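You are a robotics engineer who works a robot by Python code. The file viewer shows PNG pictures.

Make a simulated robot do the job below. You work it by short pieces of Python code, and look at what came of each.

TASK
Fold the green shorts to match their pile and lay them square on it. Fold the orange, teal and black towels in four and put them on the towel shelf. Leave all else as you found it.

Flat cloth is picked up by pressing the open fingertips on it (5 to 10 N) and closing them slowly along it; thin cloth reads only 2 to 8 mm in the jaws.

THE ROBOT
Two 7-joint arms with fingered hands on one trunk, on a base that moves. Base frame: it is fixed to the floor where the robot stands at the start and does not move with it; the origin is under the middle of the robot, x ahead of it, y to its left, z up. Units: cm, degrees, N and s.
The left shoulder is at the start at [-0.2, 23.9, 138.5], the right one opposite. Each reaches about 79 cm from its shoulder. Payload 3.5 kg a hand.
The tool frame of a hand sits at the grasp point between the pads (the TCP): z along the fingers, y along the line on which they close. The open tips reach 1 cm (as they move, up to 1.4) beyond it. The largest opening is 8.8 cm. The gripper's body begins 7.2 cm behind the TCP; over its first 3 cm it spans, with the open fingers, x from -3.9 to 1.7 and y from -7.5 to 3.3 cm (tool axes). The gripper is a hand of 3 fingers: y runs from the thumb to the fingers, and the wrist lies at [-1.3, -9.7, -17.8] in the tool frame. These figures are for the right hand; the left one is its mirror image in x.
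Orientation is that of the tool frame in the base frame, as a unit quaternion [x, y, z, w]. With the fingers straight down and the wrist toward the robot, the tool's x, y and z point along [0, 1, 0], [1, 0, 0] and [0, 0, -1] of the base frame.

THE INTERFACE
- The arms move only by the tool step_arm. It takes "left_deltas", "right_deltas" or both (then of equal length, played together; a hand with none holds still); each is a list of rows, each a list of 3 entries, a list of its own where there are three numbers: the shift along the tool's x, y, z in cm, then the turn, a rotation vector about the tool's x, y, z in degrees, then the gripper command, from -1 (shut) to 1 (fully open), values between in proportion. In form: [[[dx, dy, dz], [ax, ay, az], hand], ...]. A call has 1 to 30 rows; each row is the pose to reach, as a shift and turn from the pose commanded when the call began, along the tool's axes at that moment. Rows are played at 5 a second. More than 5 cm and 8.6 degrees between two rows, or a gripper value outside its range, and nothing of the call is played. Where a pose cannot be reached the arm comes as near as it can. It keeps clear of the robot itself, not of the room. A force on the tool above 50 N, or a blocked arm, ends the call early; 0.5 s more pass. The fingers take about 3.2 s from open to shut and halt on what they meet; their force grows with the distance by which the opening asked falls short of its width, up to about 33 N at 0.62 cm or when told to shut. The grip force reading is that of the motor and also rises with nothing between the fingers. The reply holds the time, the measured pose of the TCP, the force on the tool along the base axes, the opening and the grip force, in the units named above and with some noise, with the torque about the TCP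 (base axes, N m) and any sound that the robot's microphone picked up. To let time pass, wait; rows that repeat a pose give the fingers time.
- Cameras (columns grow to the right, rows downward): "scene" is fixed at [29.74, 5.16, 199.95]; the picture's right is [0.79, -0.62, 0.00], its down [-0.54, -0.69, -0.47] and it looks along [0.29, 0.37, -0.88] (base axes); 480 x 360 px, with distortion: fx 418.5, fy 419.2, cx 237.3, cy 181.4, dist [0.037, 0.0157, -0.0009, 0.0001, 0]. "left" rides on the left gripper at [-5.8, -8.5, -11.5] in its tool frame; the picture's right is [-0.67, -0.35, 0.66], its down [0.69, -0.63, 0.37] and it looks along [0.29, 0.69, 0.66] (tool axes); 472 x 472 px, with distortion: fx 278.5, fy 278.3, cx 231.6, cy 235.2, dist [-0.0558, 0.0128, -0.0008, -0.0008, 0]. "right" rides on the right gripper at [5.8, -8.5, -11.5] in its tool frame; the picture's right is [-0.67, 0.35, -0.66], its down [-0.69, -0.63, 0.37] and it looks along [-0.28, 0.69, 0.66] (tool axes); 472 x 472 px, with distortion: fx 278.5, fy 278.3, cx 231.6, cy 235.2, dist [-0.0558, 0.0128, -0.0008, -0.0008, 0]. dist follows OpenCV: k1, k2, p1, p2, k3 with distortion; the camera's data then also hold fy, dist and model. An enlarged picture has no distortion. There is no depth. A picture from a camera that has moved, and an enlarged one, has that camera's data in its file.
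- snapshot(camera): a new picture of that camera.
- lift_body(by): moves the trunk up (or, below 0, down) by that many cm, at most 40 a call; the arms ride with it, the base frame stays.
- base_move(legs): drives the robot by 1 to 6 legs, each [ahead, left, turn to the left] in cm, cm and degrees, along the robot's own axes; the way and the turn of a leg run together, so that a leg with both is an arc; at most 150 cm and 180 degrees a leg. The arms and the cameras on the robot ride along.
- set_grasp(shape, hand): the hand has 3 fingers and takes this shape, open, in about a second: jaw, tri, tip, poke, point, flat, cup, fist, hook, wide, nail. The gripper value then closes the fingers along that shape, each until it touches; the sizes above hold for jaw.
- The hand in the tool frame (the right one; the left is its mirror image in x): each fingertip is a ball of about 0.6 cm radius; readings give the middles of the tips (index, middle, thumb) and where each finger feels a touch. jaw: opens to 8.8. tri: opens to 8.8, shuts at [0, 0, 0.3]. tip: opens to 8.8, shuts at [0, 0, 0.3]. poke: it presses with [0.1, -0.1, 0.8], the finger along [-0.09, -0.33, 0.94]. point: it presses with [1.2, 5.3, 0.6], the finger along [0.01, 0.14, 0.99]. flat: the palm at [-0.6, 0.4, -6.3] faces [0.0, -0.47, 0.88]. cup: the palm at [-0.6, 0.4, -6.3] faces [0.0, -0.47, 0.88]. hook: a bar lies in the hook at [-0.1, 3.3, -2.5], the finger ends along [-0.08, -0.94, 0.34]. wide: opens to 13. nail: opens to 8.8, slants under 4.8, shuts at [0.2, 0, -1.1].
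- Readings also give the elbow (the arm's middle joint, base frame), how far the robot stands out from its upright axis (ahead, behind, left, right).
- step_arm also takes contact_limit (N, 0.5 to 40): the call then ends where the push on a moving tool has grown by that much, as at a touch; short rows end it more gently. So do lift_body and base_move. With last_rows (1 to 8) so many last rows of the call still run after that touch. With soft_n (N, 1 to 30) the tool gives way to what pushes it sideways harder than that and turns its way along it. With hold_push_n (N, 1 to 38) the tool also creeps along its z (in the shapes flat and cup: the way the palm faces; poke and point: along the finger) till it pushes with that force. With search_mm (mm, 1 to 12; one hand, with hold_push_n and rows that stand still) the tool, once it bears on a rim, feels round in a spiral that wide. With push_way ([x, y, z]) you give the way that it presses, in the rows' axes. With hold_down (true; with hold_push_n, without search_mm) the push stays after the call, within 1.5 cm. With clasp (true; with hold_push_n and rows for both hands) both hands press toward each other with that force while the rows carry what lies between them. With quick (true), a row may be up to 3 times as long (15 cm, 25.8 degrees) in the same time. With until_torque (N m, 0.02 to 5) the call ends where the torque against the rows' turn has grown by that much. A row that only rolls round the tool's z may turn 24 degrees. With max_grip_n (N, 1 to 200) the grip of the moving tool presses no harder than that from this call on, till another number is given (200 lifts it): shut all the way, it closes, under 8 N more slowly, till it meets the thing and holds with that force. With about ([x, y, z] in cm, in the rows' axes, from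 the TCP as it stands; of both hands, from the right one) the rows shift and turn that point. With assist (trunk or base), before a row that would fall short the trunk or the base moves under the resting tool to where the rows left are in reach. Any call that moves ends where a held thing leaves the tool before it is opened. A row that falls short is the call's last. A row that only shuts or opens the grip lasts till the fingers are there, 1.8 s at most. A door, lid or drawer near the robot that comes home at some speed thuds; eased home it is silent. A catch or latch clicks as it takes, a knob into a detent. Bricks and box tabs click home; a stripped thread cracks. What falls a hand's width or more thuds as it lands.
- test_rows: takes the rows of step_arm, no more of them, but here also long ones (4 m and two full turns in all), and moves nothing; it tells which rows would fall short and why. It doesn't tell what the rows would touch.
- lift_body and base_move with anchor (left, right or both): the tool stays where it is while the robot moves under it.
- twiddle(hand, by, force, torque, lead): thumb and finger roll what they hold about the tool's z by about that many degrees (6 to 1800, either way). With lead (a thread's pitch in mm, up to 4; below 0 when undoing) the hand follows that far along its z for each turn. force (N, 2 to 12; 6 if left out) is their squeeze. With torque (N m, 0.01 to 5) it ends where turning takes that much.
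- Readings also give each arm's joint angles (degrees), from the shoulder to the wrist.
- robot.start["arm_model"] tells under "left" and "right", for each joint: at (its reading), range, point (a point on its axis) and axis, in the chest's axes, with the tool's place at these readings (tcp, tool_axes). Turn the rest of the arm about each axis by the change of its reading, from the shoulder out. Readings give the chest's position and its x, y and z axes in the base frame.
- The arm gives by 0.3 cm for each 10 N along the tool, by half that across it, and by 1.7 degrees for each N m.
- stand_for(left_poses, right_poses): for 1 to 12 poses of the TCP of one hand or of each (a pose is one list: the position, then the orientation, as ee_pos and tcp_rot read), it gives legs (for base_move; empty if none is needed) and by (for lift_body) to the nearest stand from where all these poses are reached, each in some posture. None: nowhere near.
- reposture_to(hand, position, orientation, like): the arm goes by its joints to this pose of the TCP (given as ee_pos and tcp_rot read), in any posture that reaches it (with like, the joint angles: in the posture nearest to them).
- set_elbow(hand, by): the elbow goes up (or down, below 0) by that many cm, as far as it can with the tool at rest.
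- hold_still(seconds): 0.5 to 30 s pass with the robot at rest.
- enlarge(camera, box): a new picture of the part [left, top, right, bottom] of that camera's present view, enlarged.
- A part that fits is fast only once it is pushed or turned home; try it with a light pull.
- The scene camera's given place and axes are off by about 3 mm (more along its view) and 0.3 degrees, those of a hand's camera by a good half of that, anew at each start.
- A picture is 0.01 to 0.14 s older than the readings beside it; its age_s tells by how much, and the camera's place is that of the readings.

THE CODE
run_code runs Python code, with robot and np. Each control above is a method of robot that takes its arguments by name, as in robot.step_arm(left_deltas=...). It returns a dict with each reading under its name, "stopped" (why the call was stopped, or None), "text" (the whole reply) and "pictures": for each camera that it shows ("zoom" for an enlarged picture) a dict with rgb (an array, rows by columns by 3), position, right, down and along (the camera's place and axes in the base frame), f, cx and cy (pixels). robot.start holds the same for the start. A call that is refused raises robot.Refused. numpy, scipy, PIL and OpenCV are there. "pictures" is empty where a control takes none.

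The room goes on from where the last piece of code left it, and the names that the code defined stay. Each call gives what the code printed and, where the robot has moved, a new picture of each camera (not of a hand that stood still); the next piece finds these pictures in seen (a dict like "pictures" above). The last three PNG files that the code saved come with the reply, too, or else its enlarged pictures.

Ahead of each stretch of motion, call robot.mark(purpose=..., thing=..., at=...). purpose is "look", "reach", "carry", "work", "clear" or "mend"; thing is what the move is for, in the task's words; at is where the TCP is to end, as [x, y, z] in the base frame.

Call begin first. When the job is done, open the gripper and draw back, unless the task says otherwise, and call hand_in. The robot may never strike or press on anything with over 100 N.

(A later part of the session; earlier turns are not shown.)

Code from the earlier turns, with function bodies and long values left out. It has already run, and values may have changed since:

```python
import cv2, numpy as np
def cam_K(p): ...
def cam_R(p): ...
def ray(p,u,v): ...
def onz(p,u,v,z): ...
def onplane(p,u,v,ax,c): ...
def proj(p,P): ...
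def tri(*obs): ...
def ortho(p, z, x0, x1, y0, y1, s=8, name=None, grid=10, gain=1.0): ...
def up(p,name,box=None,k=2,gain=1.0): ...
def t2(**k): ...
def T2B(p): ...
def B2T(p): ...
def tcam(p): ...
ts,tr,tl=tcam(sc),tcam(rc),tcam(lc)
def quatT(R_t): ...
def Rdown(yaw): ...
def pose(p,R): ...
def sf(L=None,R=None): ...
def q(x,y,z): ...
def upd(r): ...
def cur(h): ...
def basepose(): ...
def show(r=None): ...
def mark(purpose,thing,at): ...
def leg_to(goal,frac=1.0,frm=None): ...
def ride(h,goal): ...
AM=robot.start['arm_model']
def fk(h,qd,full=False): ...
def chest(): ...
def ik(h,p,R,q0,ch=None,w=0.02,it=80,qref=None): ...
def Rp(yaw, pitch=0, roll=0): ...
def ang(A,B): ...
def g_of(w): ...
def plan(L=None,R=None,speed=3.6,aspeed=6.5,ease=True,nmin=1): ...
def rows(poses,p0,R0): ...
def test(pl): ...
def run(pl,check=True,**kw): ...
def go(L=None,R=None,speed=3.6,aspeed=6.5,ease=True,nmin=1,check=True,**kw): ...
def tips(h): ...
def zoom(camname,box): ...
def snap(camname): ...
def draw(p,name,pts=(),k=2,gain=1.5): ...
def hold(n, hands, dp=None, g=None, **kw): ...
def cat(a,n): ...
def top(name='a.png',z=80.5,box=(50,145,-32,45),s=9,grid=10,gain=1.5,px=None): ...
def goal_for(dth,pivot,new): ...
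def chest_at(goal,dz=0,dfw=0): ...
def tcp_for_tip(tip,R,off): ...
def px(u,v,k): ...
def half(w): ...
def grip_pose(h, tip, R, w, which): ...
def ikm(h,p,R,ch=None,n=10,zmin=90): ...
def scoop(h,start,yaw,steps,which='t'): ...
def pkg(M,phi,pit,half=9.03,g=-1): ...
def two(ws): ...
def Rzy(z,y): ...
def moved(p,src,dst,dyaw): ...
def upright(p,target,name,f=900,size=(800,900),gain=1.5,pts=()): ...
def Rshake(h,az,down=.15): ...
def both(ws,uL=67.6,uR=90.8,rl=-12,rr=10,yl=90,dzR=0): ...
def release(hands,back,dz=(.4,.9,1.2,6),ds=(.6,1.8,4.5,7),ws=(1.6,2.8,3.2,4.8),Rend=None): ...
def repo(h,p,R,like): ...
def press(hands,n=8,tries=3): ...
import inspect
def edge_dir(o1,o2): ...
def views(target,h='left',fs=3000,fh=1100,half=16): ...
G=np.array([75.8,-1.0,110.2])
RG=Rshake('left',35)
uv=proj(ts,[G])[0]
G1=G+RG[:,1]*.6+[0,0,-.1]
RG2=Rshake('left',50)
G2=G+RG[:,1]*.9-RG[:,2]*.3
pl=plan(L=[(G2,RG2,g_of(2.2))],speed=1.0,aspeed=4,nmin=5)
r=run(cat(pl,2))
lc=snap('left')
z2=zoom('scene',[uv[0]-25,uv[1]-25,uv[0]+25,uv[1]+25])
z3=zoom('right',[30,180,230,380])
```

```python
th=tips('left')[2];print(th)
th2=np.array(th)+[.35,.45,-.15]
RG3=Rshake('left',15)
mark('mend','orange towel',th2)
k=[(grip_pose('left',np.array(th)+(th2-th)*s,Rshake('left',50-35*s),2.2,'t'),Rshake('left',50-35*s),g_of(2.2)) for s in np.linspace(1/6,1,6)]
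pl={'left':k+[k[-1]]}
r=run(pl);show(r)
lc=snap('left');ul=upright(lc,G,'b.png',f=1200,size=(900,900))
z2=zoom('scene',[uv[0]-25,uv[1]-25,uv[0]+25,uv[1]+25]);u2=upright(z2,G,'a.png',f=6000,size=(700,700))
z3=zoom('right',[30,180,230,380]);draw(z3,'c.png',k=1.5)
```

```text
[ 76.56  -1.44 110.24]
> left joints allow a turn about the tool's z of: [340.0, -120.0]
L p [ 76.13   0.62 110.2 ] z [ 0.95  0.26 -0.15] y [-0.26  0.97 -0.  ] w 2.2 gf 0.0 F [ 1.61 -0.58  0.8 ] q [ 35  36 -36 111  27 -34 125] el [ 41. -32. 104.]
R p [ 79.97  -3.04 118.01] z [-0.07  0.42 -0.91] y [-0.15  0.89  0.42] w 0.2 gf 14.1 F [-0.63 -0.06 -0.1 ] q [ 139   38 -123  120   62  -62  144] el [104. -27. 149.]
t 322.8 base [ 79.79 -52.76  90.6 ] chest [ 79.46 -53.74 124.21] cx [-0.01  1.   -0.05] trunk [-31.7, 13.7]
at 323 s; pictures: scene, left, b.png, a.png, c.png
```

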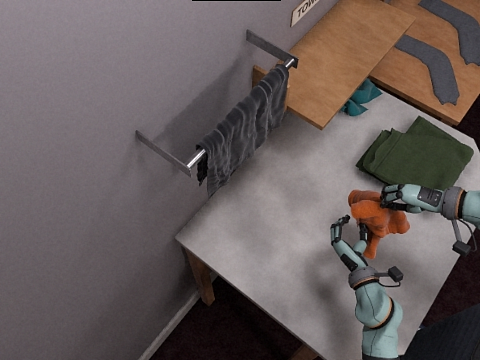

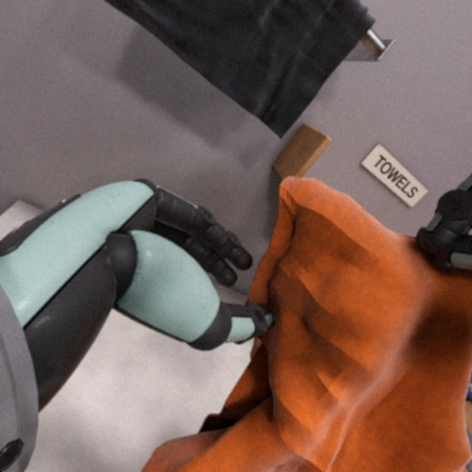

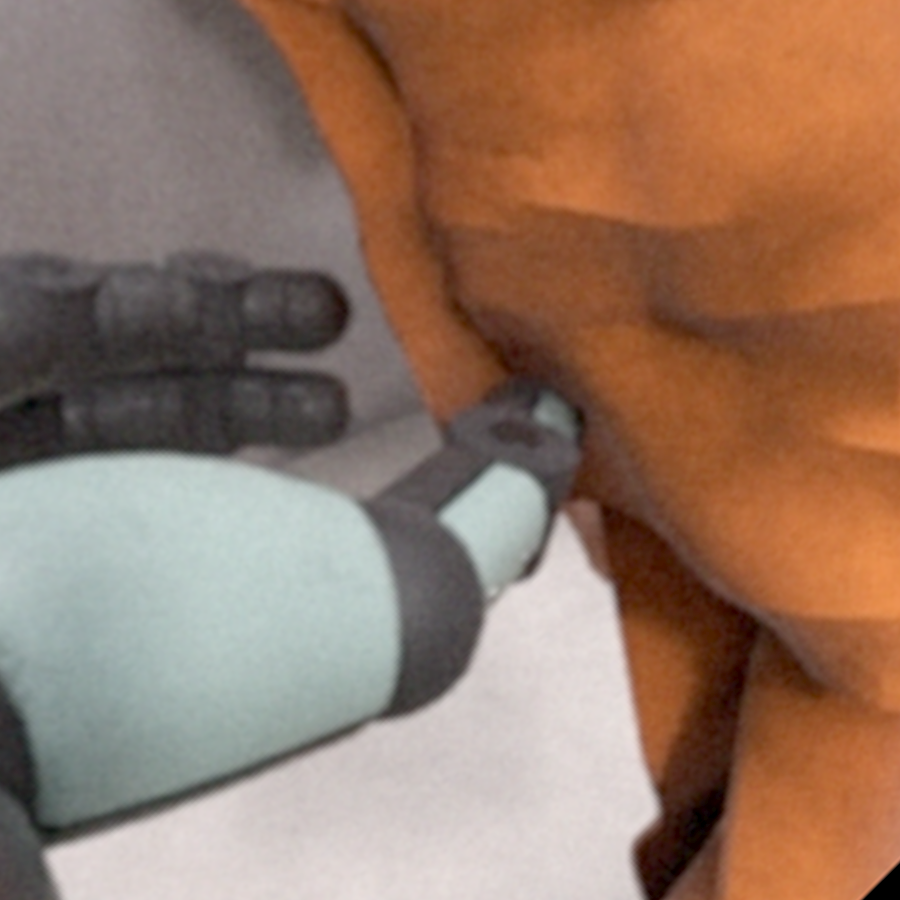

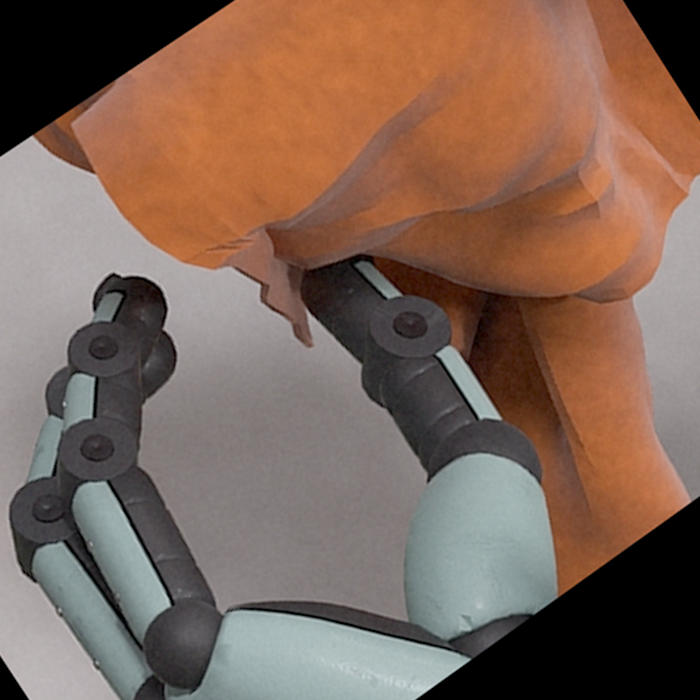

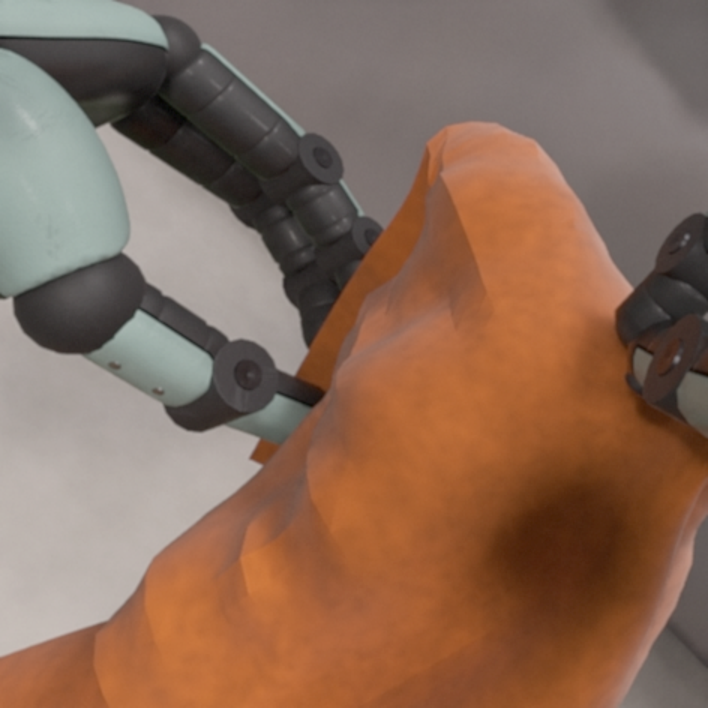

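```python
th=np.array(tips('left')[2]);th3=th+RG3[:,2]*.35
k=[(grip_pose('left',th+(th3-th)*s,RG3,max(0,2.2*(1-s)),'t'),RG3,g_of(2.2*(1-s))) for s in np.linspace(1/6,1,6)]
pl={'left':k+[k[-1]]*4}
r=run(pl,max_grip_n=12);show(r)
p,R=cur('left')
mark('mend','orange towel',p+[-3,-.5,1.5])
r=go(L=[(p+[-3,-.5,1.5],R,None)],speed=1.2);show(r)
lc=snap('left');ul=upright(lc,cur('left')[0],'b.png',f=1200,size=(900,900))
z2=zoom('scene',[uv[0]-25,uv[1]-25,uv[0]+25,uv[1]+25]);u2=upright(z2,G,'a.png',f=6000,size=(700,700))
z3=zoom('right',[30,180,230,380]);draw(z3,'c.png',k=1.5)
```

```text
> left joints allow a turn about the tool's z of: [330.0, -70.0]
L p [ 76.71  -0.36 110.14] z [ 0.95  0.26 -0.15] y [-0.26  0.97 -0.  ] w 0.0 gf 12.3 F [-0.4   0.92  0.1 ] q [ 33  35 -35 113  26 -36 126] el [ 41. -32. 104.]
R p [ 79.96  -3.01 118.01] z [-0.07  0.42 -0.91] y [-0.15  0.89  0.42] w 0.2 gf 14.3 F [-0.61  0.04 -0.2 ] q [ 139   38 -123  120   62  -62  143] el [104. -27. 149.]
t 325.4 base [ 79.79 -52.76  90.6 ] chest [ 79.45 -53.73 124.21] cx [-0.01  1.   -0.05] trunk [-31.7, 13.7]
> left joints allow a turn about the tool's z of: [340.0, -120.0]
L p [ 73.72  -0.9  111.66] z [ 0.96  0.26 -0.15] y [-0.26  0.97 -0.  ] w 0.0 gf 11.8 F [ 2.24 -0.53 -0.2 ] q [ 32  42 -33 116  30 -36 126] el [ 38. -33. 105.]
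R p [ 79.95  -3.01 118.  ] z [-0.07  0.42 -0.91] y [-0.15  0.89  0.42] w 0.2 gf 13.9 F [-0.63 -0.06 -0.1 ] q [ 139   38 -123  120   62  -62  143] el [104. -27. 149.]
t 327.4 base [ 79.79 -52.76  90.6 ] chest [ 79.44 -53.74 124.21] cx [-0.01  1.   -0.05] trunk [-31.7, 13.7]
at 328 s; pictures: scene, left, b.png, a.png, c.png
```

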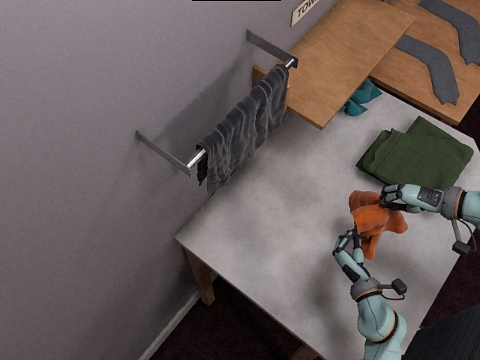

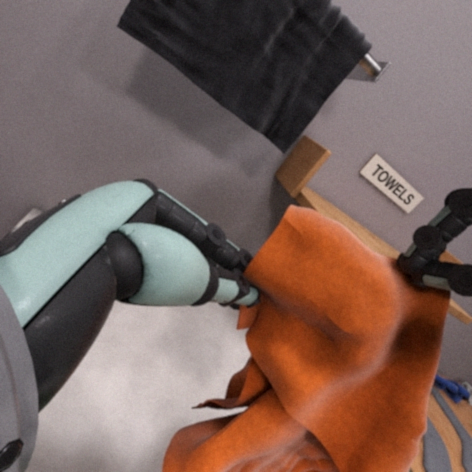

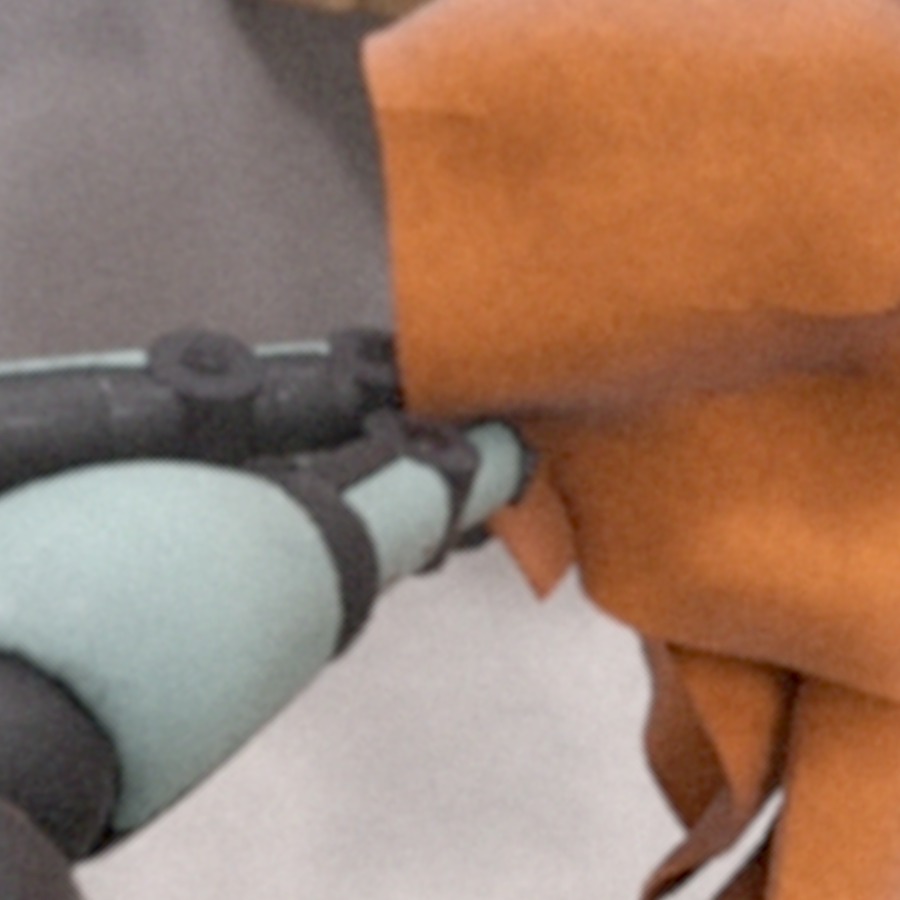

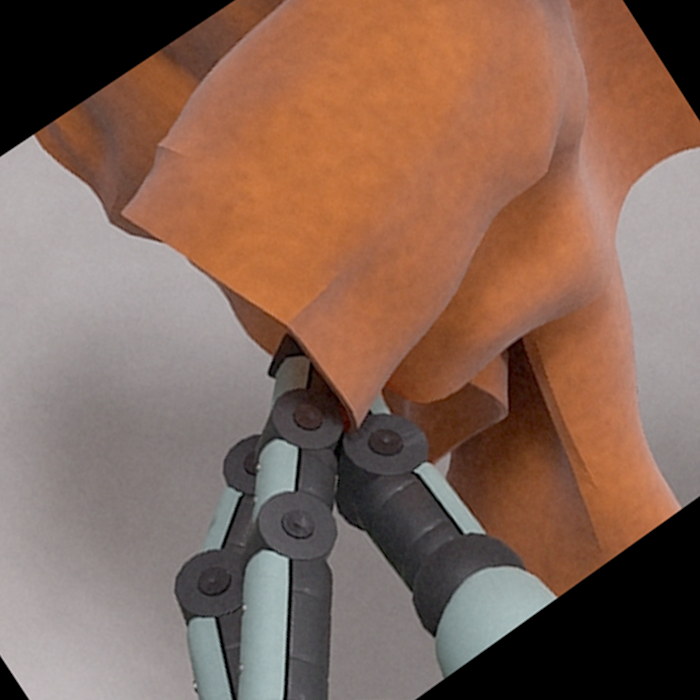

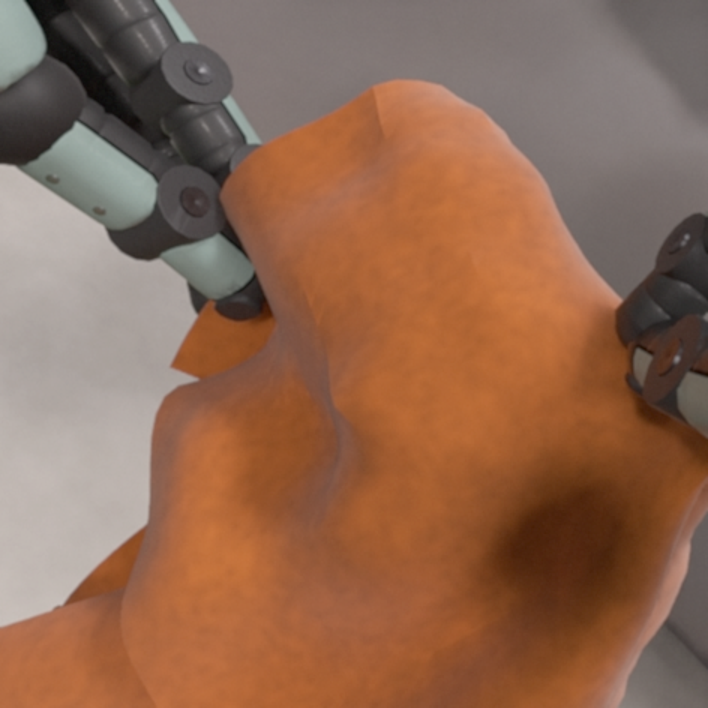

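```python
pL,RL=cur('left');pR,RR=cur('right')
mark('mend','orange towel',[70,-3,118])
pl=plan(L=[([71.5,-2,116.5],Rshake('left',30,.35),None)],R=[([82,-3.5,112.5],RR,None)],speed=1.5,aspeed=4)
print(test(pl))
r=run(pl);show(r)
lc=snap('left');draw(lc,'b.png')
z2=zoom('scene',[uv[0]-45,uv[1]-55,uv[0]+55,uv[1]+45]);u2=upright(z2,[76,-2,110],'a.png',f=3000,size=(700,700))
for u in (132,117,102):
    print(u,sf(L=[([u,38,122],Rp(90,30)),([u,20,138],Rp(90,50)),([u,23,116],Rp(90,30))]))
    print(u,sf(R=[([u,38,122],Rp(90,30)),([u,20,138],Rp(90,50)),([u,23,116],Rp(90,30))]))
```

```text
every row is in reach
> left joints allow a turn about the tool's z of: [330.0, -40.0]
> right joints allow a turn about the tool's z of: [30.0, -250.0]
L p [ 71.71  -2.02 116.5 ] z [ 0.82  0.47 -0.33] y [-0.5   0.87  0.  ] w 0.0 gf 11.2 F [ 6.25 -1.36 -2.2 ] q [ 38  40 -29 129  36 -78 143] el [ 40. -30. 107.]
R p [ 81.93  -3.48 112.6 ] z [-0.08  0.42 -0.9 ] y [-0.15  0.89  0.43] w 0.17 gf 13.5 F [-5.06  0.78  3.5 ] q [ 126   41 -119  124   55  -74  148] el [107. -23. 144.]
t 329.8 base [ 79.79 -52.76  90.6 ] chest [ 79.49 -53.71 124.22] cx [-0.01  1.   -0.05] trunk [-31.7, 13.7]
132 legs: [[7.5, -45.0, 0.0], [0.0, 0.0, -60.0]]
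by: -10.0
132 legs: [[15.0, -30.0, 0.0], [0.0, 0.0, 15.0]]
by: -20.0
117 legs: [[7.5, -30.0, 0.0], [0.0, 0.0, -60.0]]
by: -10.0
117 legs: [[15.0, -15.0, 0.0], [0.0, 0.0, 15.0]]
by: -20.0
102 legs: [[7.5, -15.0, 0.0], [0.0, 0.0, -60.0]]
by: -10.0
102 legs: [[15.0, 0.0, 0.0], [0.0, 0.0, 30.0]]
by: -20.0
at 331 s; pictures: scene, right, left, b.png, a.png
```

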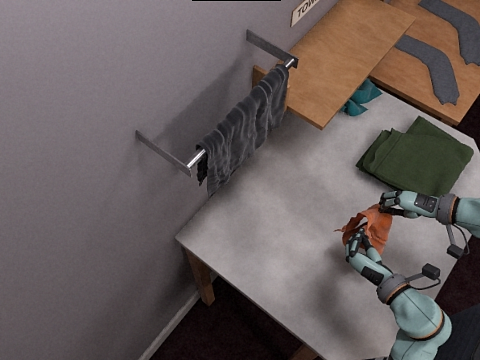

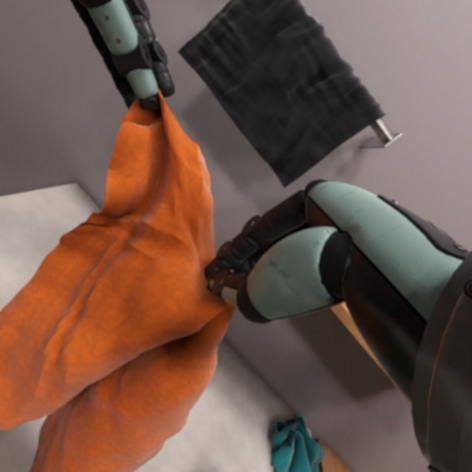

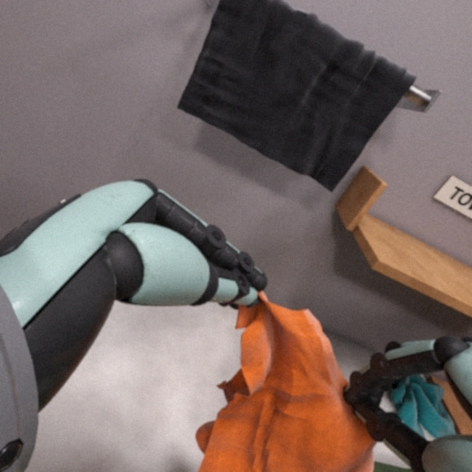

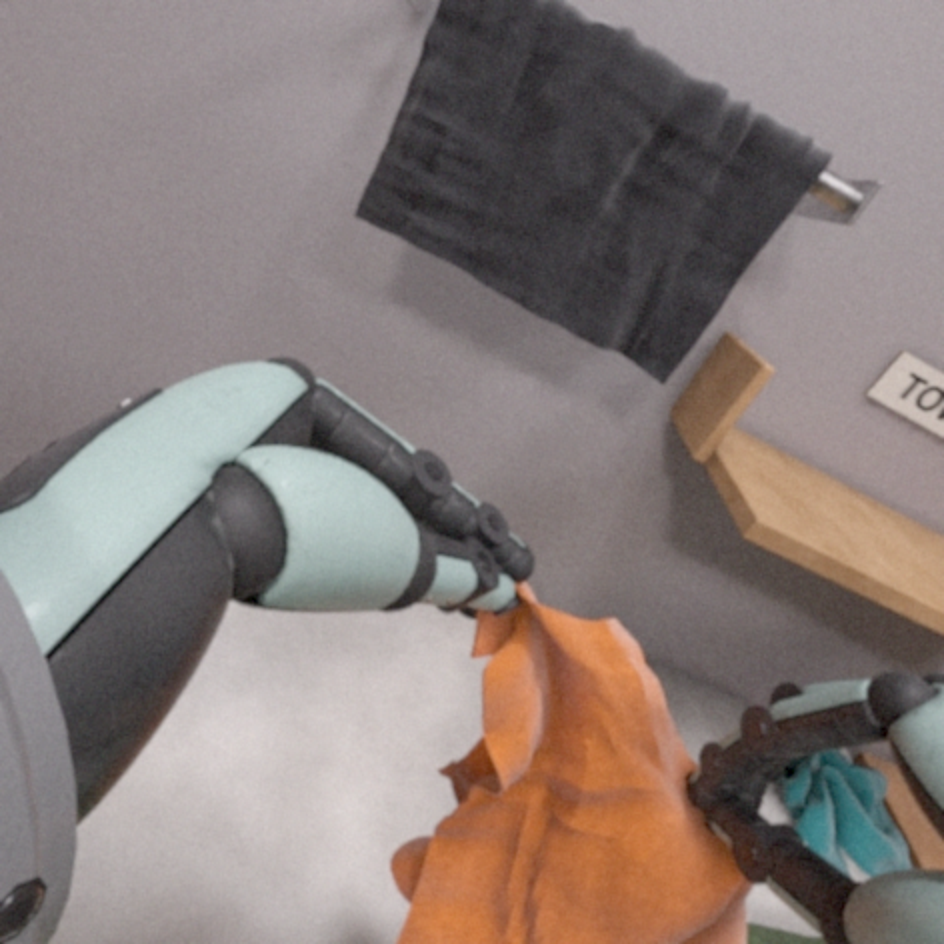

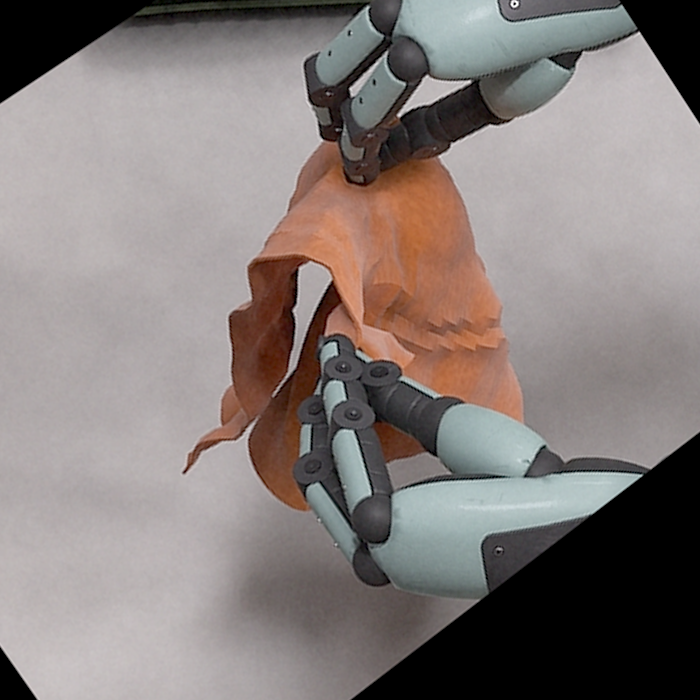

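```python
pL,RL=cur('left');pR,RR=cur('right')
mark('clear','orange towel',[94,-10,113])
pl={'right':[(pR+np.array(d),RR,g_of(w)) for d,w in [([-.8,0,0],0),([-1.5,0,-.4],.6),([-1.8,0,-.8],1.5),([-1.8,0,-.8],2.4),([-1.2,0,0],3.3),([0,-.3,1.2],3.6),([2.5,-1.5,2.2],3.6),([6,-3.5,2.2],3.6),([9.5,-5.5,1.5],3.6),([12,-6.5,.5],3.6)]]}
pl['left']=[(pL+np.array([0,0,2.5])*max(0,(i-3)/6),RL,-1.) for i in range(10)]
r=run(pl);show(r)
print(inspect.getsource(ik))
for like in ([13,45,-16,135,49,-90,62],[-20,10,-15,120,30,-30,70]):
    qq,e1,e2,pts=ik('right',np.array([90,-12,100.]),Rshake('right',140),like);print(qq.round(),e1,e2,pts[3].round())
lc=snap('left');draw(lc,'b.png')
z2=zoom('scene',[uv[0]-55,uv[1]-45,uv[0]+45,uv[1]+55]);u2=upright(z2,[72,-2,105],'a.png',f=3000,size=(700,700))
```

```text
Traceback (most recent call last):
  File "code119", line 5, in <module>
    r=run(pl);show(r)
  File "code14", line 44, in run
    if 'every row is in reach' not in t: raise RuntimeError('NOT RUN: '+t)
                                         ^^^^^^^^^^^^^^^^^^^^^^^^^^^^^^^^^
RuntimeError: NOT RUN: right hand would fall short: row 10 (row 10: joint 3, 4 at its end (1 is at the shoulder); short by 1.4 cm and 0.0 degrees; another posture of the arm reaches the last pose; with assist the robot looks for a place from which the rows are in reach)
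at 331 s; pictures: scene
```

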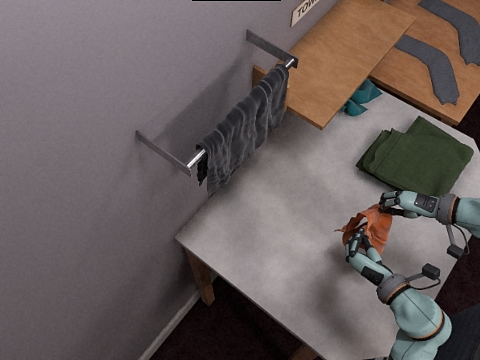

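```python
mark('clear','orange towel',[92,-4.5,114.5])
pl={'right':[(pR+np.array(d),RR,g_of(w)) for d,w in [([-.8,0,0],0),([-1.5,0,-.4],.6),([-1.8,0,-.8],1.5),([-1.8,0,-.8],2.4),([-1.2,0,0],3.3),([0,0,1.2],3.6),([2.5,-.3,2.2],3.6),([5.5,-.6,2.2],3.6),([8.5,-1,2],3.6),([10,-1,2],3.6)]]}
pl['left']=[(pL+np.array([0,0,2.5])*max(0,(i-3)/6),RL,-1.) for i in range(10)]
r=run(pl);show(r)
for like in ([13,45,-16,135,49,-90,62],[-20,10,-15,120,30,-30,70]):
    qq,e1,e2,pts=ik('right',np.array([90,-12,100.]),Rshake('right',140),like);print(qq.round(),e1,e2,pts[3].round())
lc=snap('left');draw(lc,'b.png')
z2=zoom('scene',[uv[0]-55,uv[1]-45,uv[0]+45,uv[1]+55]);u2=upright(z2,[72,-2,105],'a.png',f=3000,size=(700,700))
```

```text
> left joints allow a turn about the tool's z of: [330.0, -30.0]
> right joints allow a turn about the tool's z of: [30.0, -340.0]
L p [ 71.6   -1.98 118.98] z [ 0.82  0.47 -0.33] y [-0.5   0.87  0.  ] w 0.0 gf 11.8 F [ 2.35 -1.37 -0.2 ] q [ 42  40 -27 130  41 -82 144] el [ 40. -29. 108.]
R p [ 92.    -4.55 114.51] z [-0.07  0.42 -0.91] y [-0.15  0.89  0.42] w 3.45 gf 0.1 F [-0.91  0.93  1.1 ] q [ 126   64 -122  134   46  -68  137] el [118. -28. 143.]
t 334.4 base [ 79.78 -52.76  90.6 ] chest [ 79.48 -53.74 124.21] cx [-0.01  1.   -0.05] trunk [-31.7, 13.7]
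[-20.  -2. -17. 129.  12. -29.  81.] 0.005837677133704706 0.03717606481567315 [101. -59.  95.]
[-21.  -6. -15. 129.  20. -30.  70.] 0.0012028953775361257 0.007760890719349581 [ 99. -59.  96.]
at 336 s; pictures: scene, right, left, b.png, a.png
```

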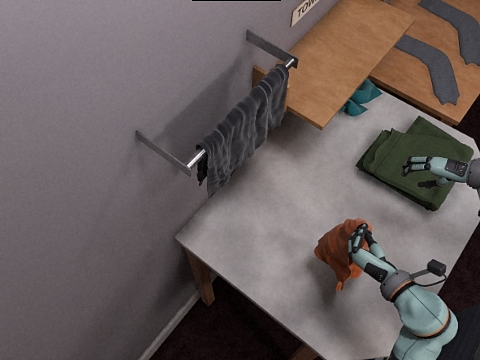

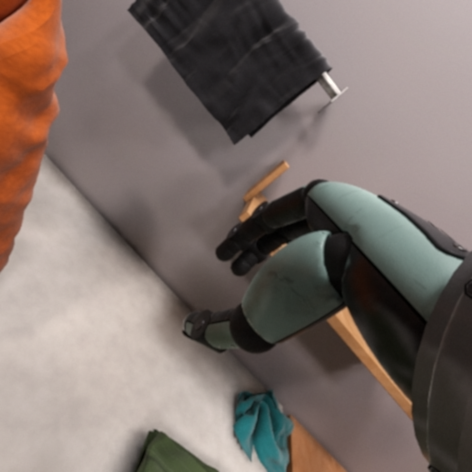

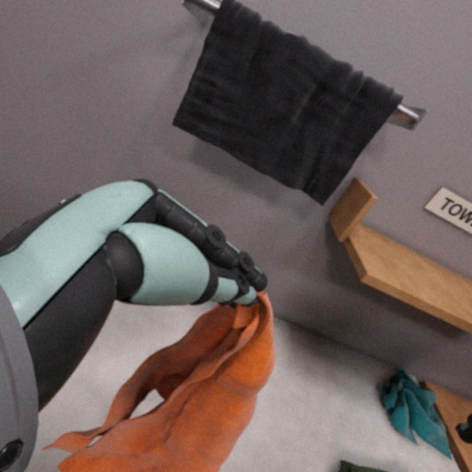

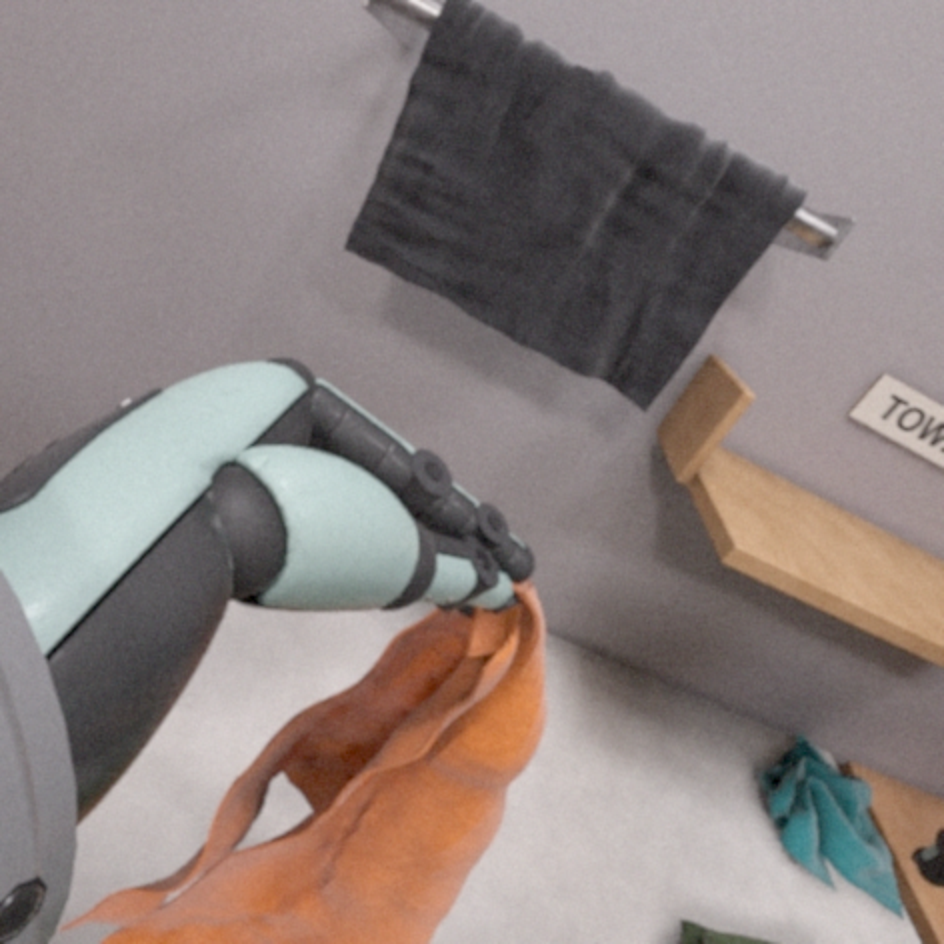

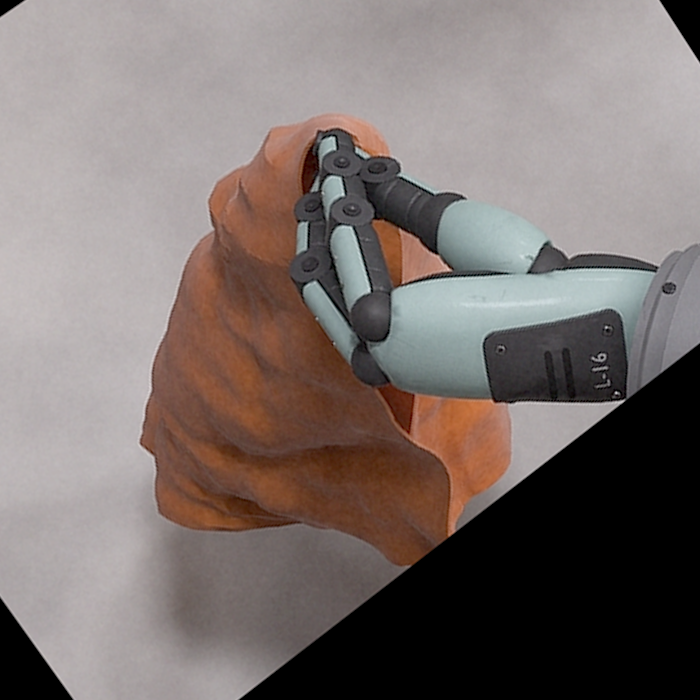

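```python
mark('reach','orange towel',[88,-17,101])
r=repo('right',np.array([88,-17,101.]),Rshake('right',135),[-20,0,-17,129,12,-29,81]);show(r)
us,ur=views([69,-3,102],'right',half=20,fh=900)
lc=snap('left');draw(lc,'c.png')
```

```text
repo [-35. -10. -26. 135.   0. -23.  76.] 0.0 0.0 [ 96. -65.  99.]
L p [ 71.64  -2.01 119.02] z [ 0.82  0.47 -0.33] y [-0.5   0.87  0.  ] w 0.0 gf 12.5 F [ 2.41 -0.26 -0.1 ] q [ 42  40 -27 130  42 -82 144] el [ 40. -29. 108.]
R p [ 88.05 -17.02 101.03] z [-0.7   0.7  -0.15] y [0.71 0.71 0.  ] w 3.48 gf 0.1 F [-0.4  0.5  2.1] q [ 29  47 -82 137  94 105 -40] el [122. -36. 105.]
t 340.7 base [ 79.79 -52.76  90.6 ] chest [ 79.53 -53.8  124.19] cx [-0.01  1.   -0.05] trunk [-31.7, 13.7]
at 341 s; pictures: scene, right, a.png, b.png, c.png
```

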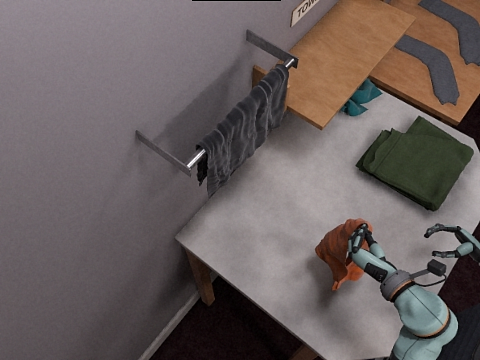

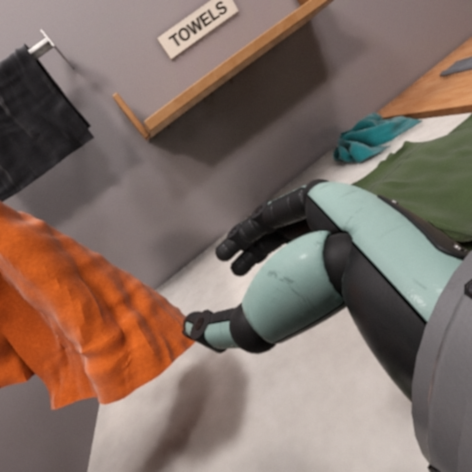

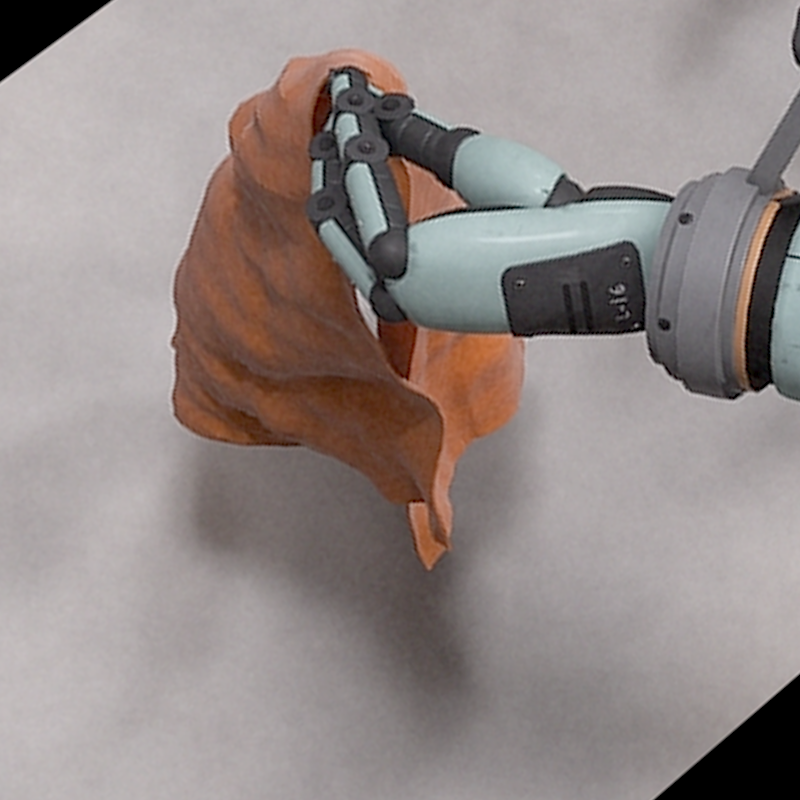

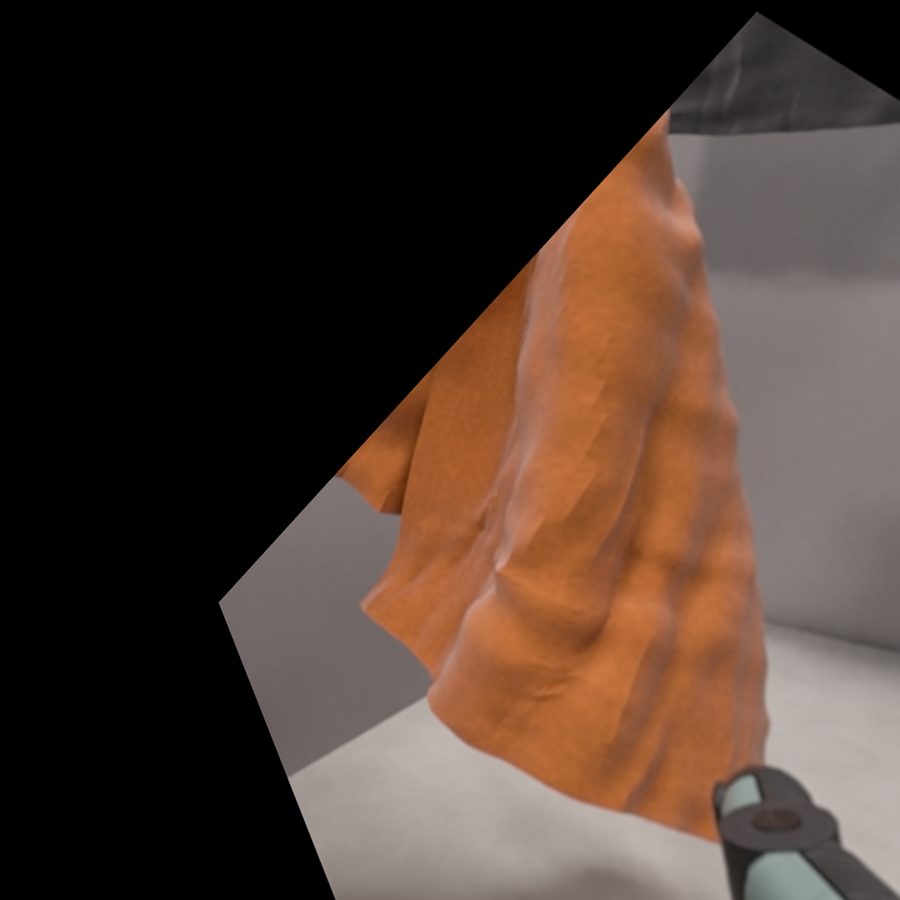

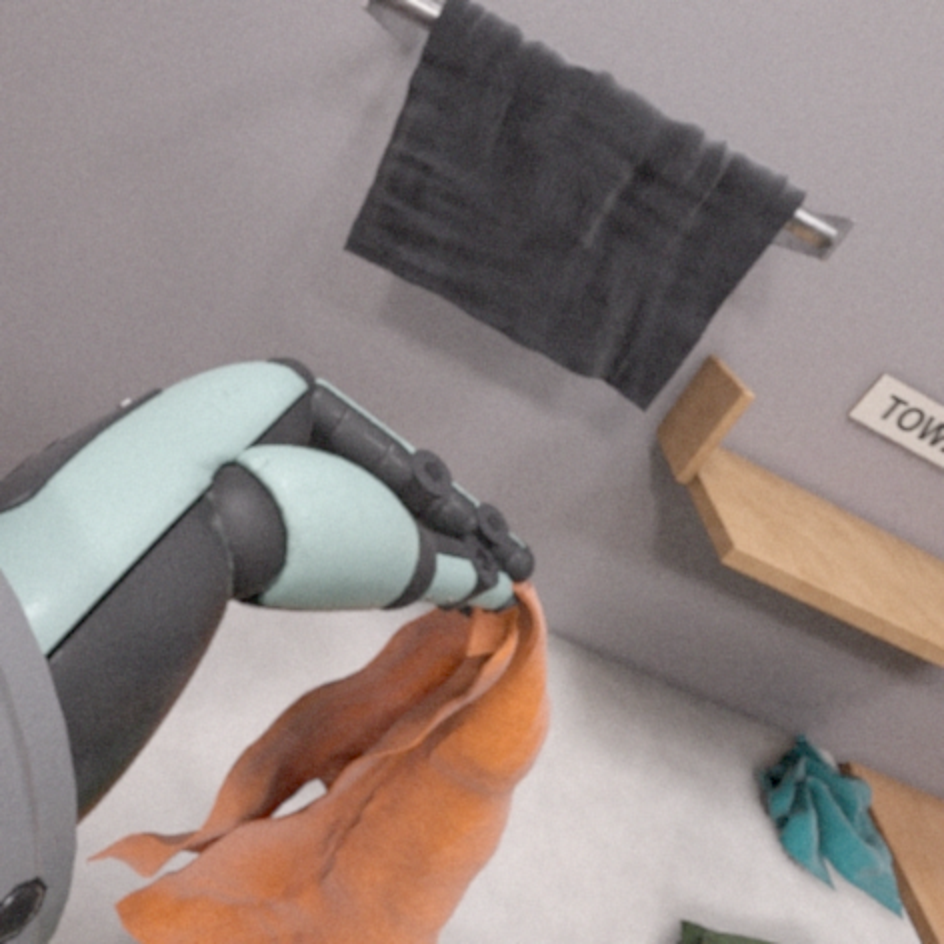

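```python
mark('mend','orange towel',[68,-3,119])
for yaw,pit in ((-10,10),(0,15),(10,20)):
    pl=plan(L=[([69,-2,119],Rp(60,10,-30),None),([68,-3,119],Rp(yaw,pit),None)],aspeed=6)
    t=test(pl);print(yaw,len(pl['left']),t)
print([np.round(a[1][:,2],2) for a in pl['left'][::3]])
print(AM['left']['range'])
```

```text
-10 25 every row is in reach
0 23 every row is in reach
10 22 every row is in reach
[array([ 0.82,  0.45, -0.35]), array([ 0.83,  0.27, -0.48]), array([ 0.77,  0.11, -0.63]), array([ 0.65, -0.04, -0.76]), array([ 0.49, -0.11, -0.86]), array([ 0.42, -0.07, -0.9 ]), array([ 0.37, -0.  , -0.93]), array([ 0.34,  0.06, -0.94])]
[[-66.0, 170.0], [-23.0, 147.0], [-147.0, 147.0], [2.0, 144.0], [-164.0, 164.0], [-164.0, 164.0], [-172.0, 172.0]]
at 341 s; pictures: scene
```

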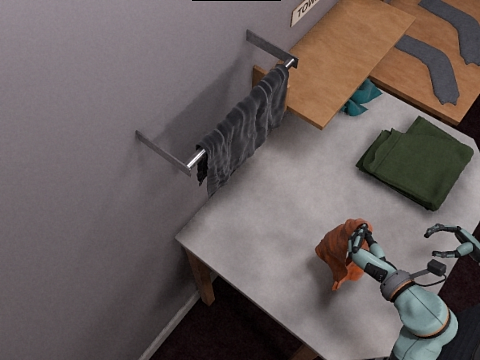

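```python
pl=plan(L=[([68,-4,119.5],Rp(10,15),None)],aspeed=6)
r=run(pl);show(r)
robot.hold_still(seconds=1.0)
us,ur=views([70,-4,102],'right',half=20,fh=900)
lc=snap('left');draw(lc,'c.png')
```

```text
> left joints allow a turn about the tool's z of: [40.0, -170.0]
L p [ 67.92  -3.93 119.52] z [ 0.25  0.05 -0.97] y [0.95 0.16 0.26] w 0.0 gf 11.9 F [ 0.81 -0.5   1.4 ] q [ 72  59 -43  95 137 -78 -11] el [ 36. -26. 124.]
R p [ 88.03 -17.   101.04] z [-0.7   0.7  -0.15] y [0.71 0.71 0.  ] w 3.48 gf 0.0 F [-0.4  0.5  2.1] q [ 29  47 -82 138  94 105 -40] el [122. -36. 104.]
t 345.6 base [ 79.79 -52.76  90.6 ] chest [ 79.5  -53.74 124.13] cx [-0.01  1.   -0.05] trunk [-31.7, 13.7]
at 350 s; pictures: scene, left, a.png, b.png, c.png
```

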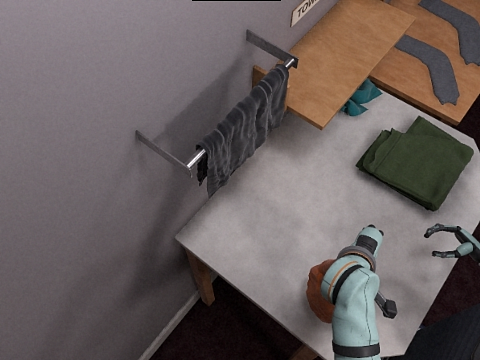

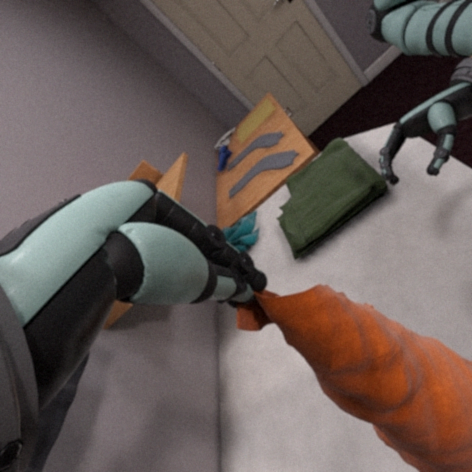

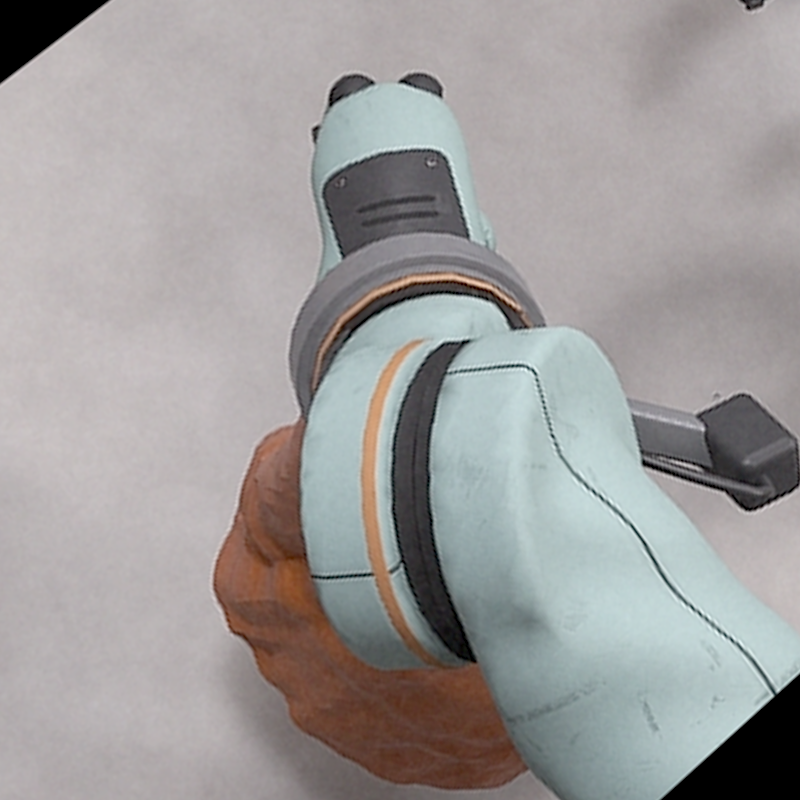

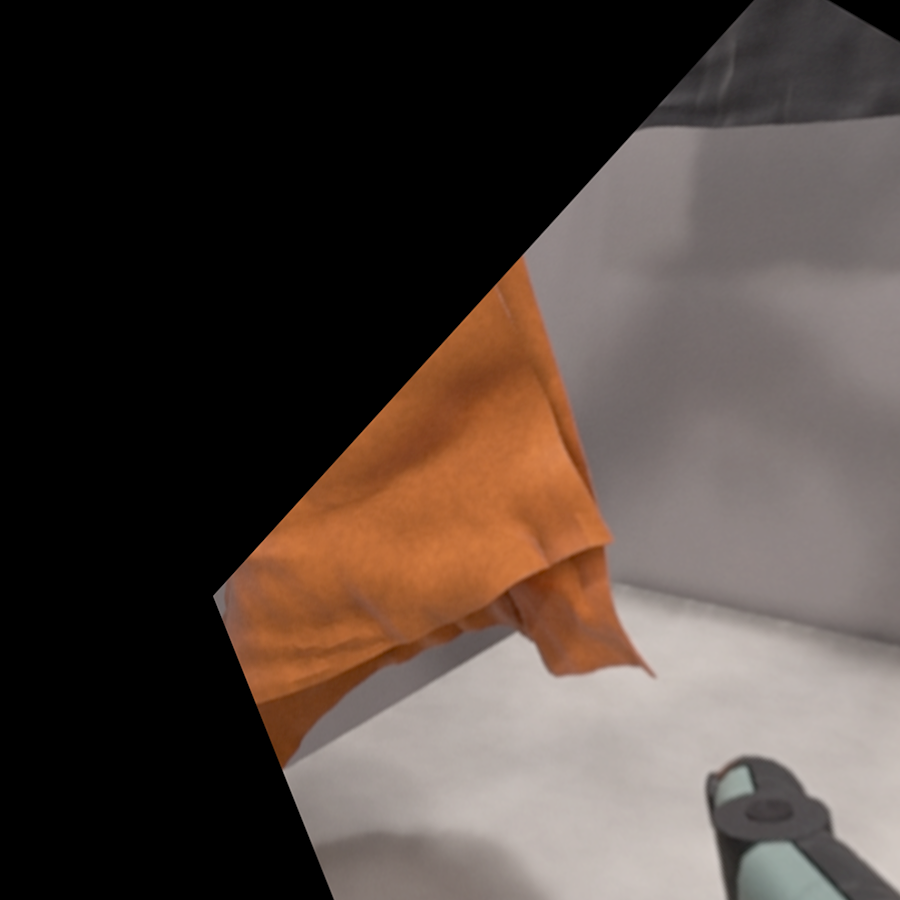

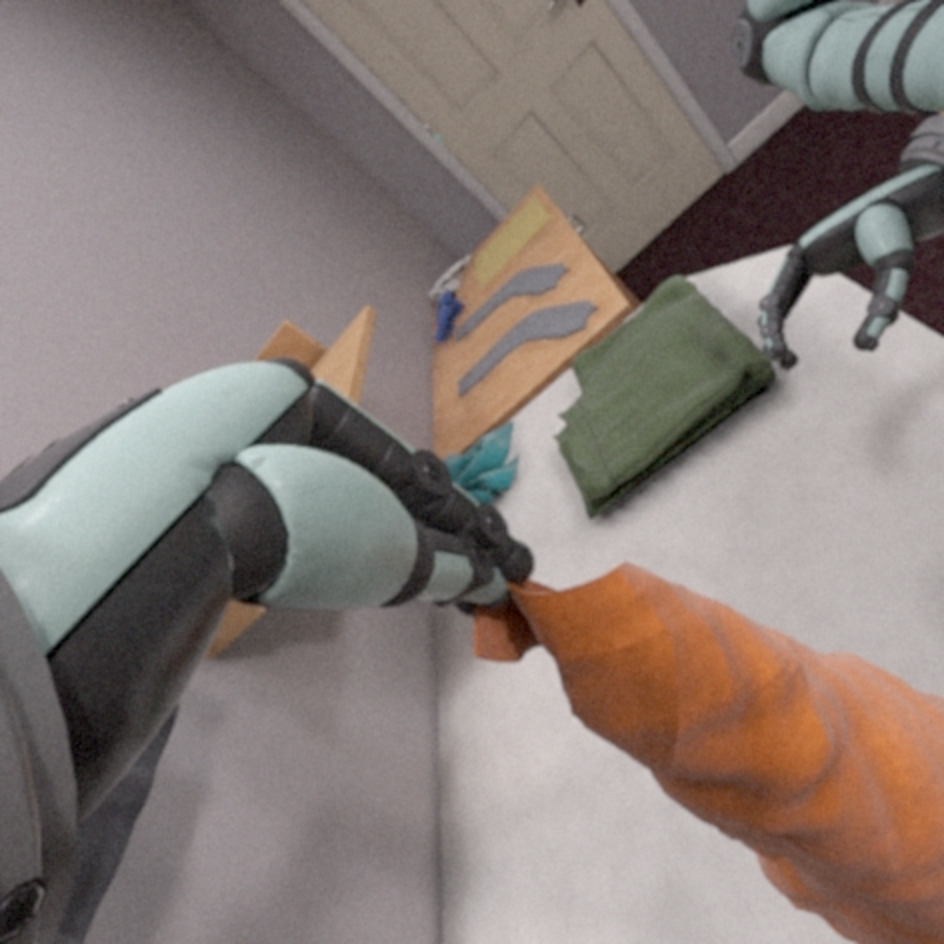

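```python
o,w=ray(ur,612,541)
for t in range(24,44,2):
    X=o+w*t;print(t,X.round(1),np.linalg.norm(X-cur('left')[0]).round(1))
ur1=ur
mark('reach','orange towel',[83,-3,101])
pl=plan(R=[([83,-3,101],Rshake('right',180),g_of(3.4))]);print(test(pl))
```

```text
24 [ 79.5  -9.8 101.6] 22.1
26 [ 78.7  -8.1 101. ] 21.8
28 [ 77.9  -6.3 100.5] 21.6
30 [77.  -4.6 99.9] 21.7
32 [76.2 -2.9 99.3] 21.9
34 [75.4 -1.2 98.7] 22.2
36 [74.5  0.6 98.2] 22.8
38 [73.7  2.3 97.6] 23.5
40 [72.9  4.  97. ] 24.4
42 [72.   5.7 96.5] 25.3
every row is in reach
at 351 s; pictures: scene
```

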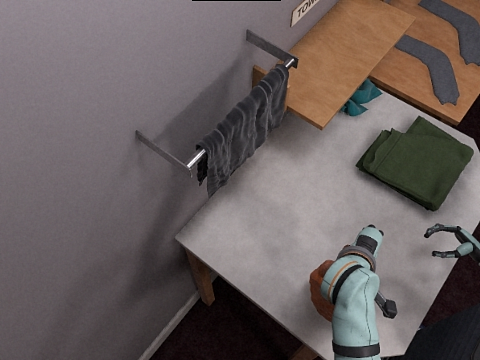

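```python
mark('reach','orange towel',[85,1,100])
r=go(R=[([85,1,100],Rshake('right',185),g_of(3.4))]);show(r)
us,ur=views([74,1,99],'right',half=14,fh=900)
rc=snap('right');draw(rc,'c.png')
```

```text
> right joints allow a turn about the tool's z of: [60.0, -70.0]
L p [ 67.91  -3.95 119.54] z [ 0.25  0.05 -0.97] y [0.95 0.16 0.26] w 0.0 gf 11.7 F [ 0.64 -0.35  0.3 ] q [ 72  60 -42  95 137 -78 -11] el [ 36. -26. 125.]
R p [85.    1.04 99.95] z [-0.99 -0.09 -0.15] y [-0.09  1.   -0.  ] w 3.39 gf 0.0 F [ 0.31 -1.31  1.1 ] q [ 66  52 -94  86  59  32  87] el [120. -24. 118.]
t 353.2 base [ 79.79 -52.76  90.6 ] chest [ 79.48 -53.67 124.28] cx [-0.01  1.   -0.05] trunk [-31.7, 13.7]
at 356 s; pictures: scene, right, a.png, b.png, c.png
```

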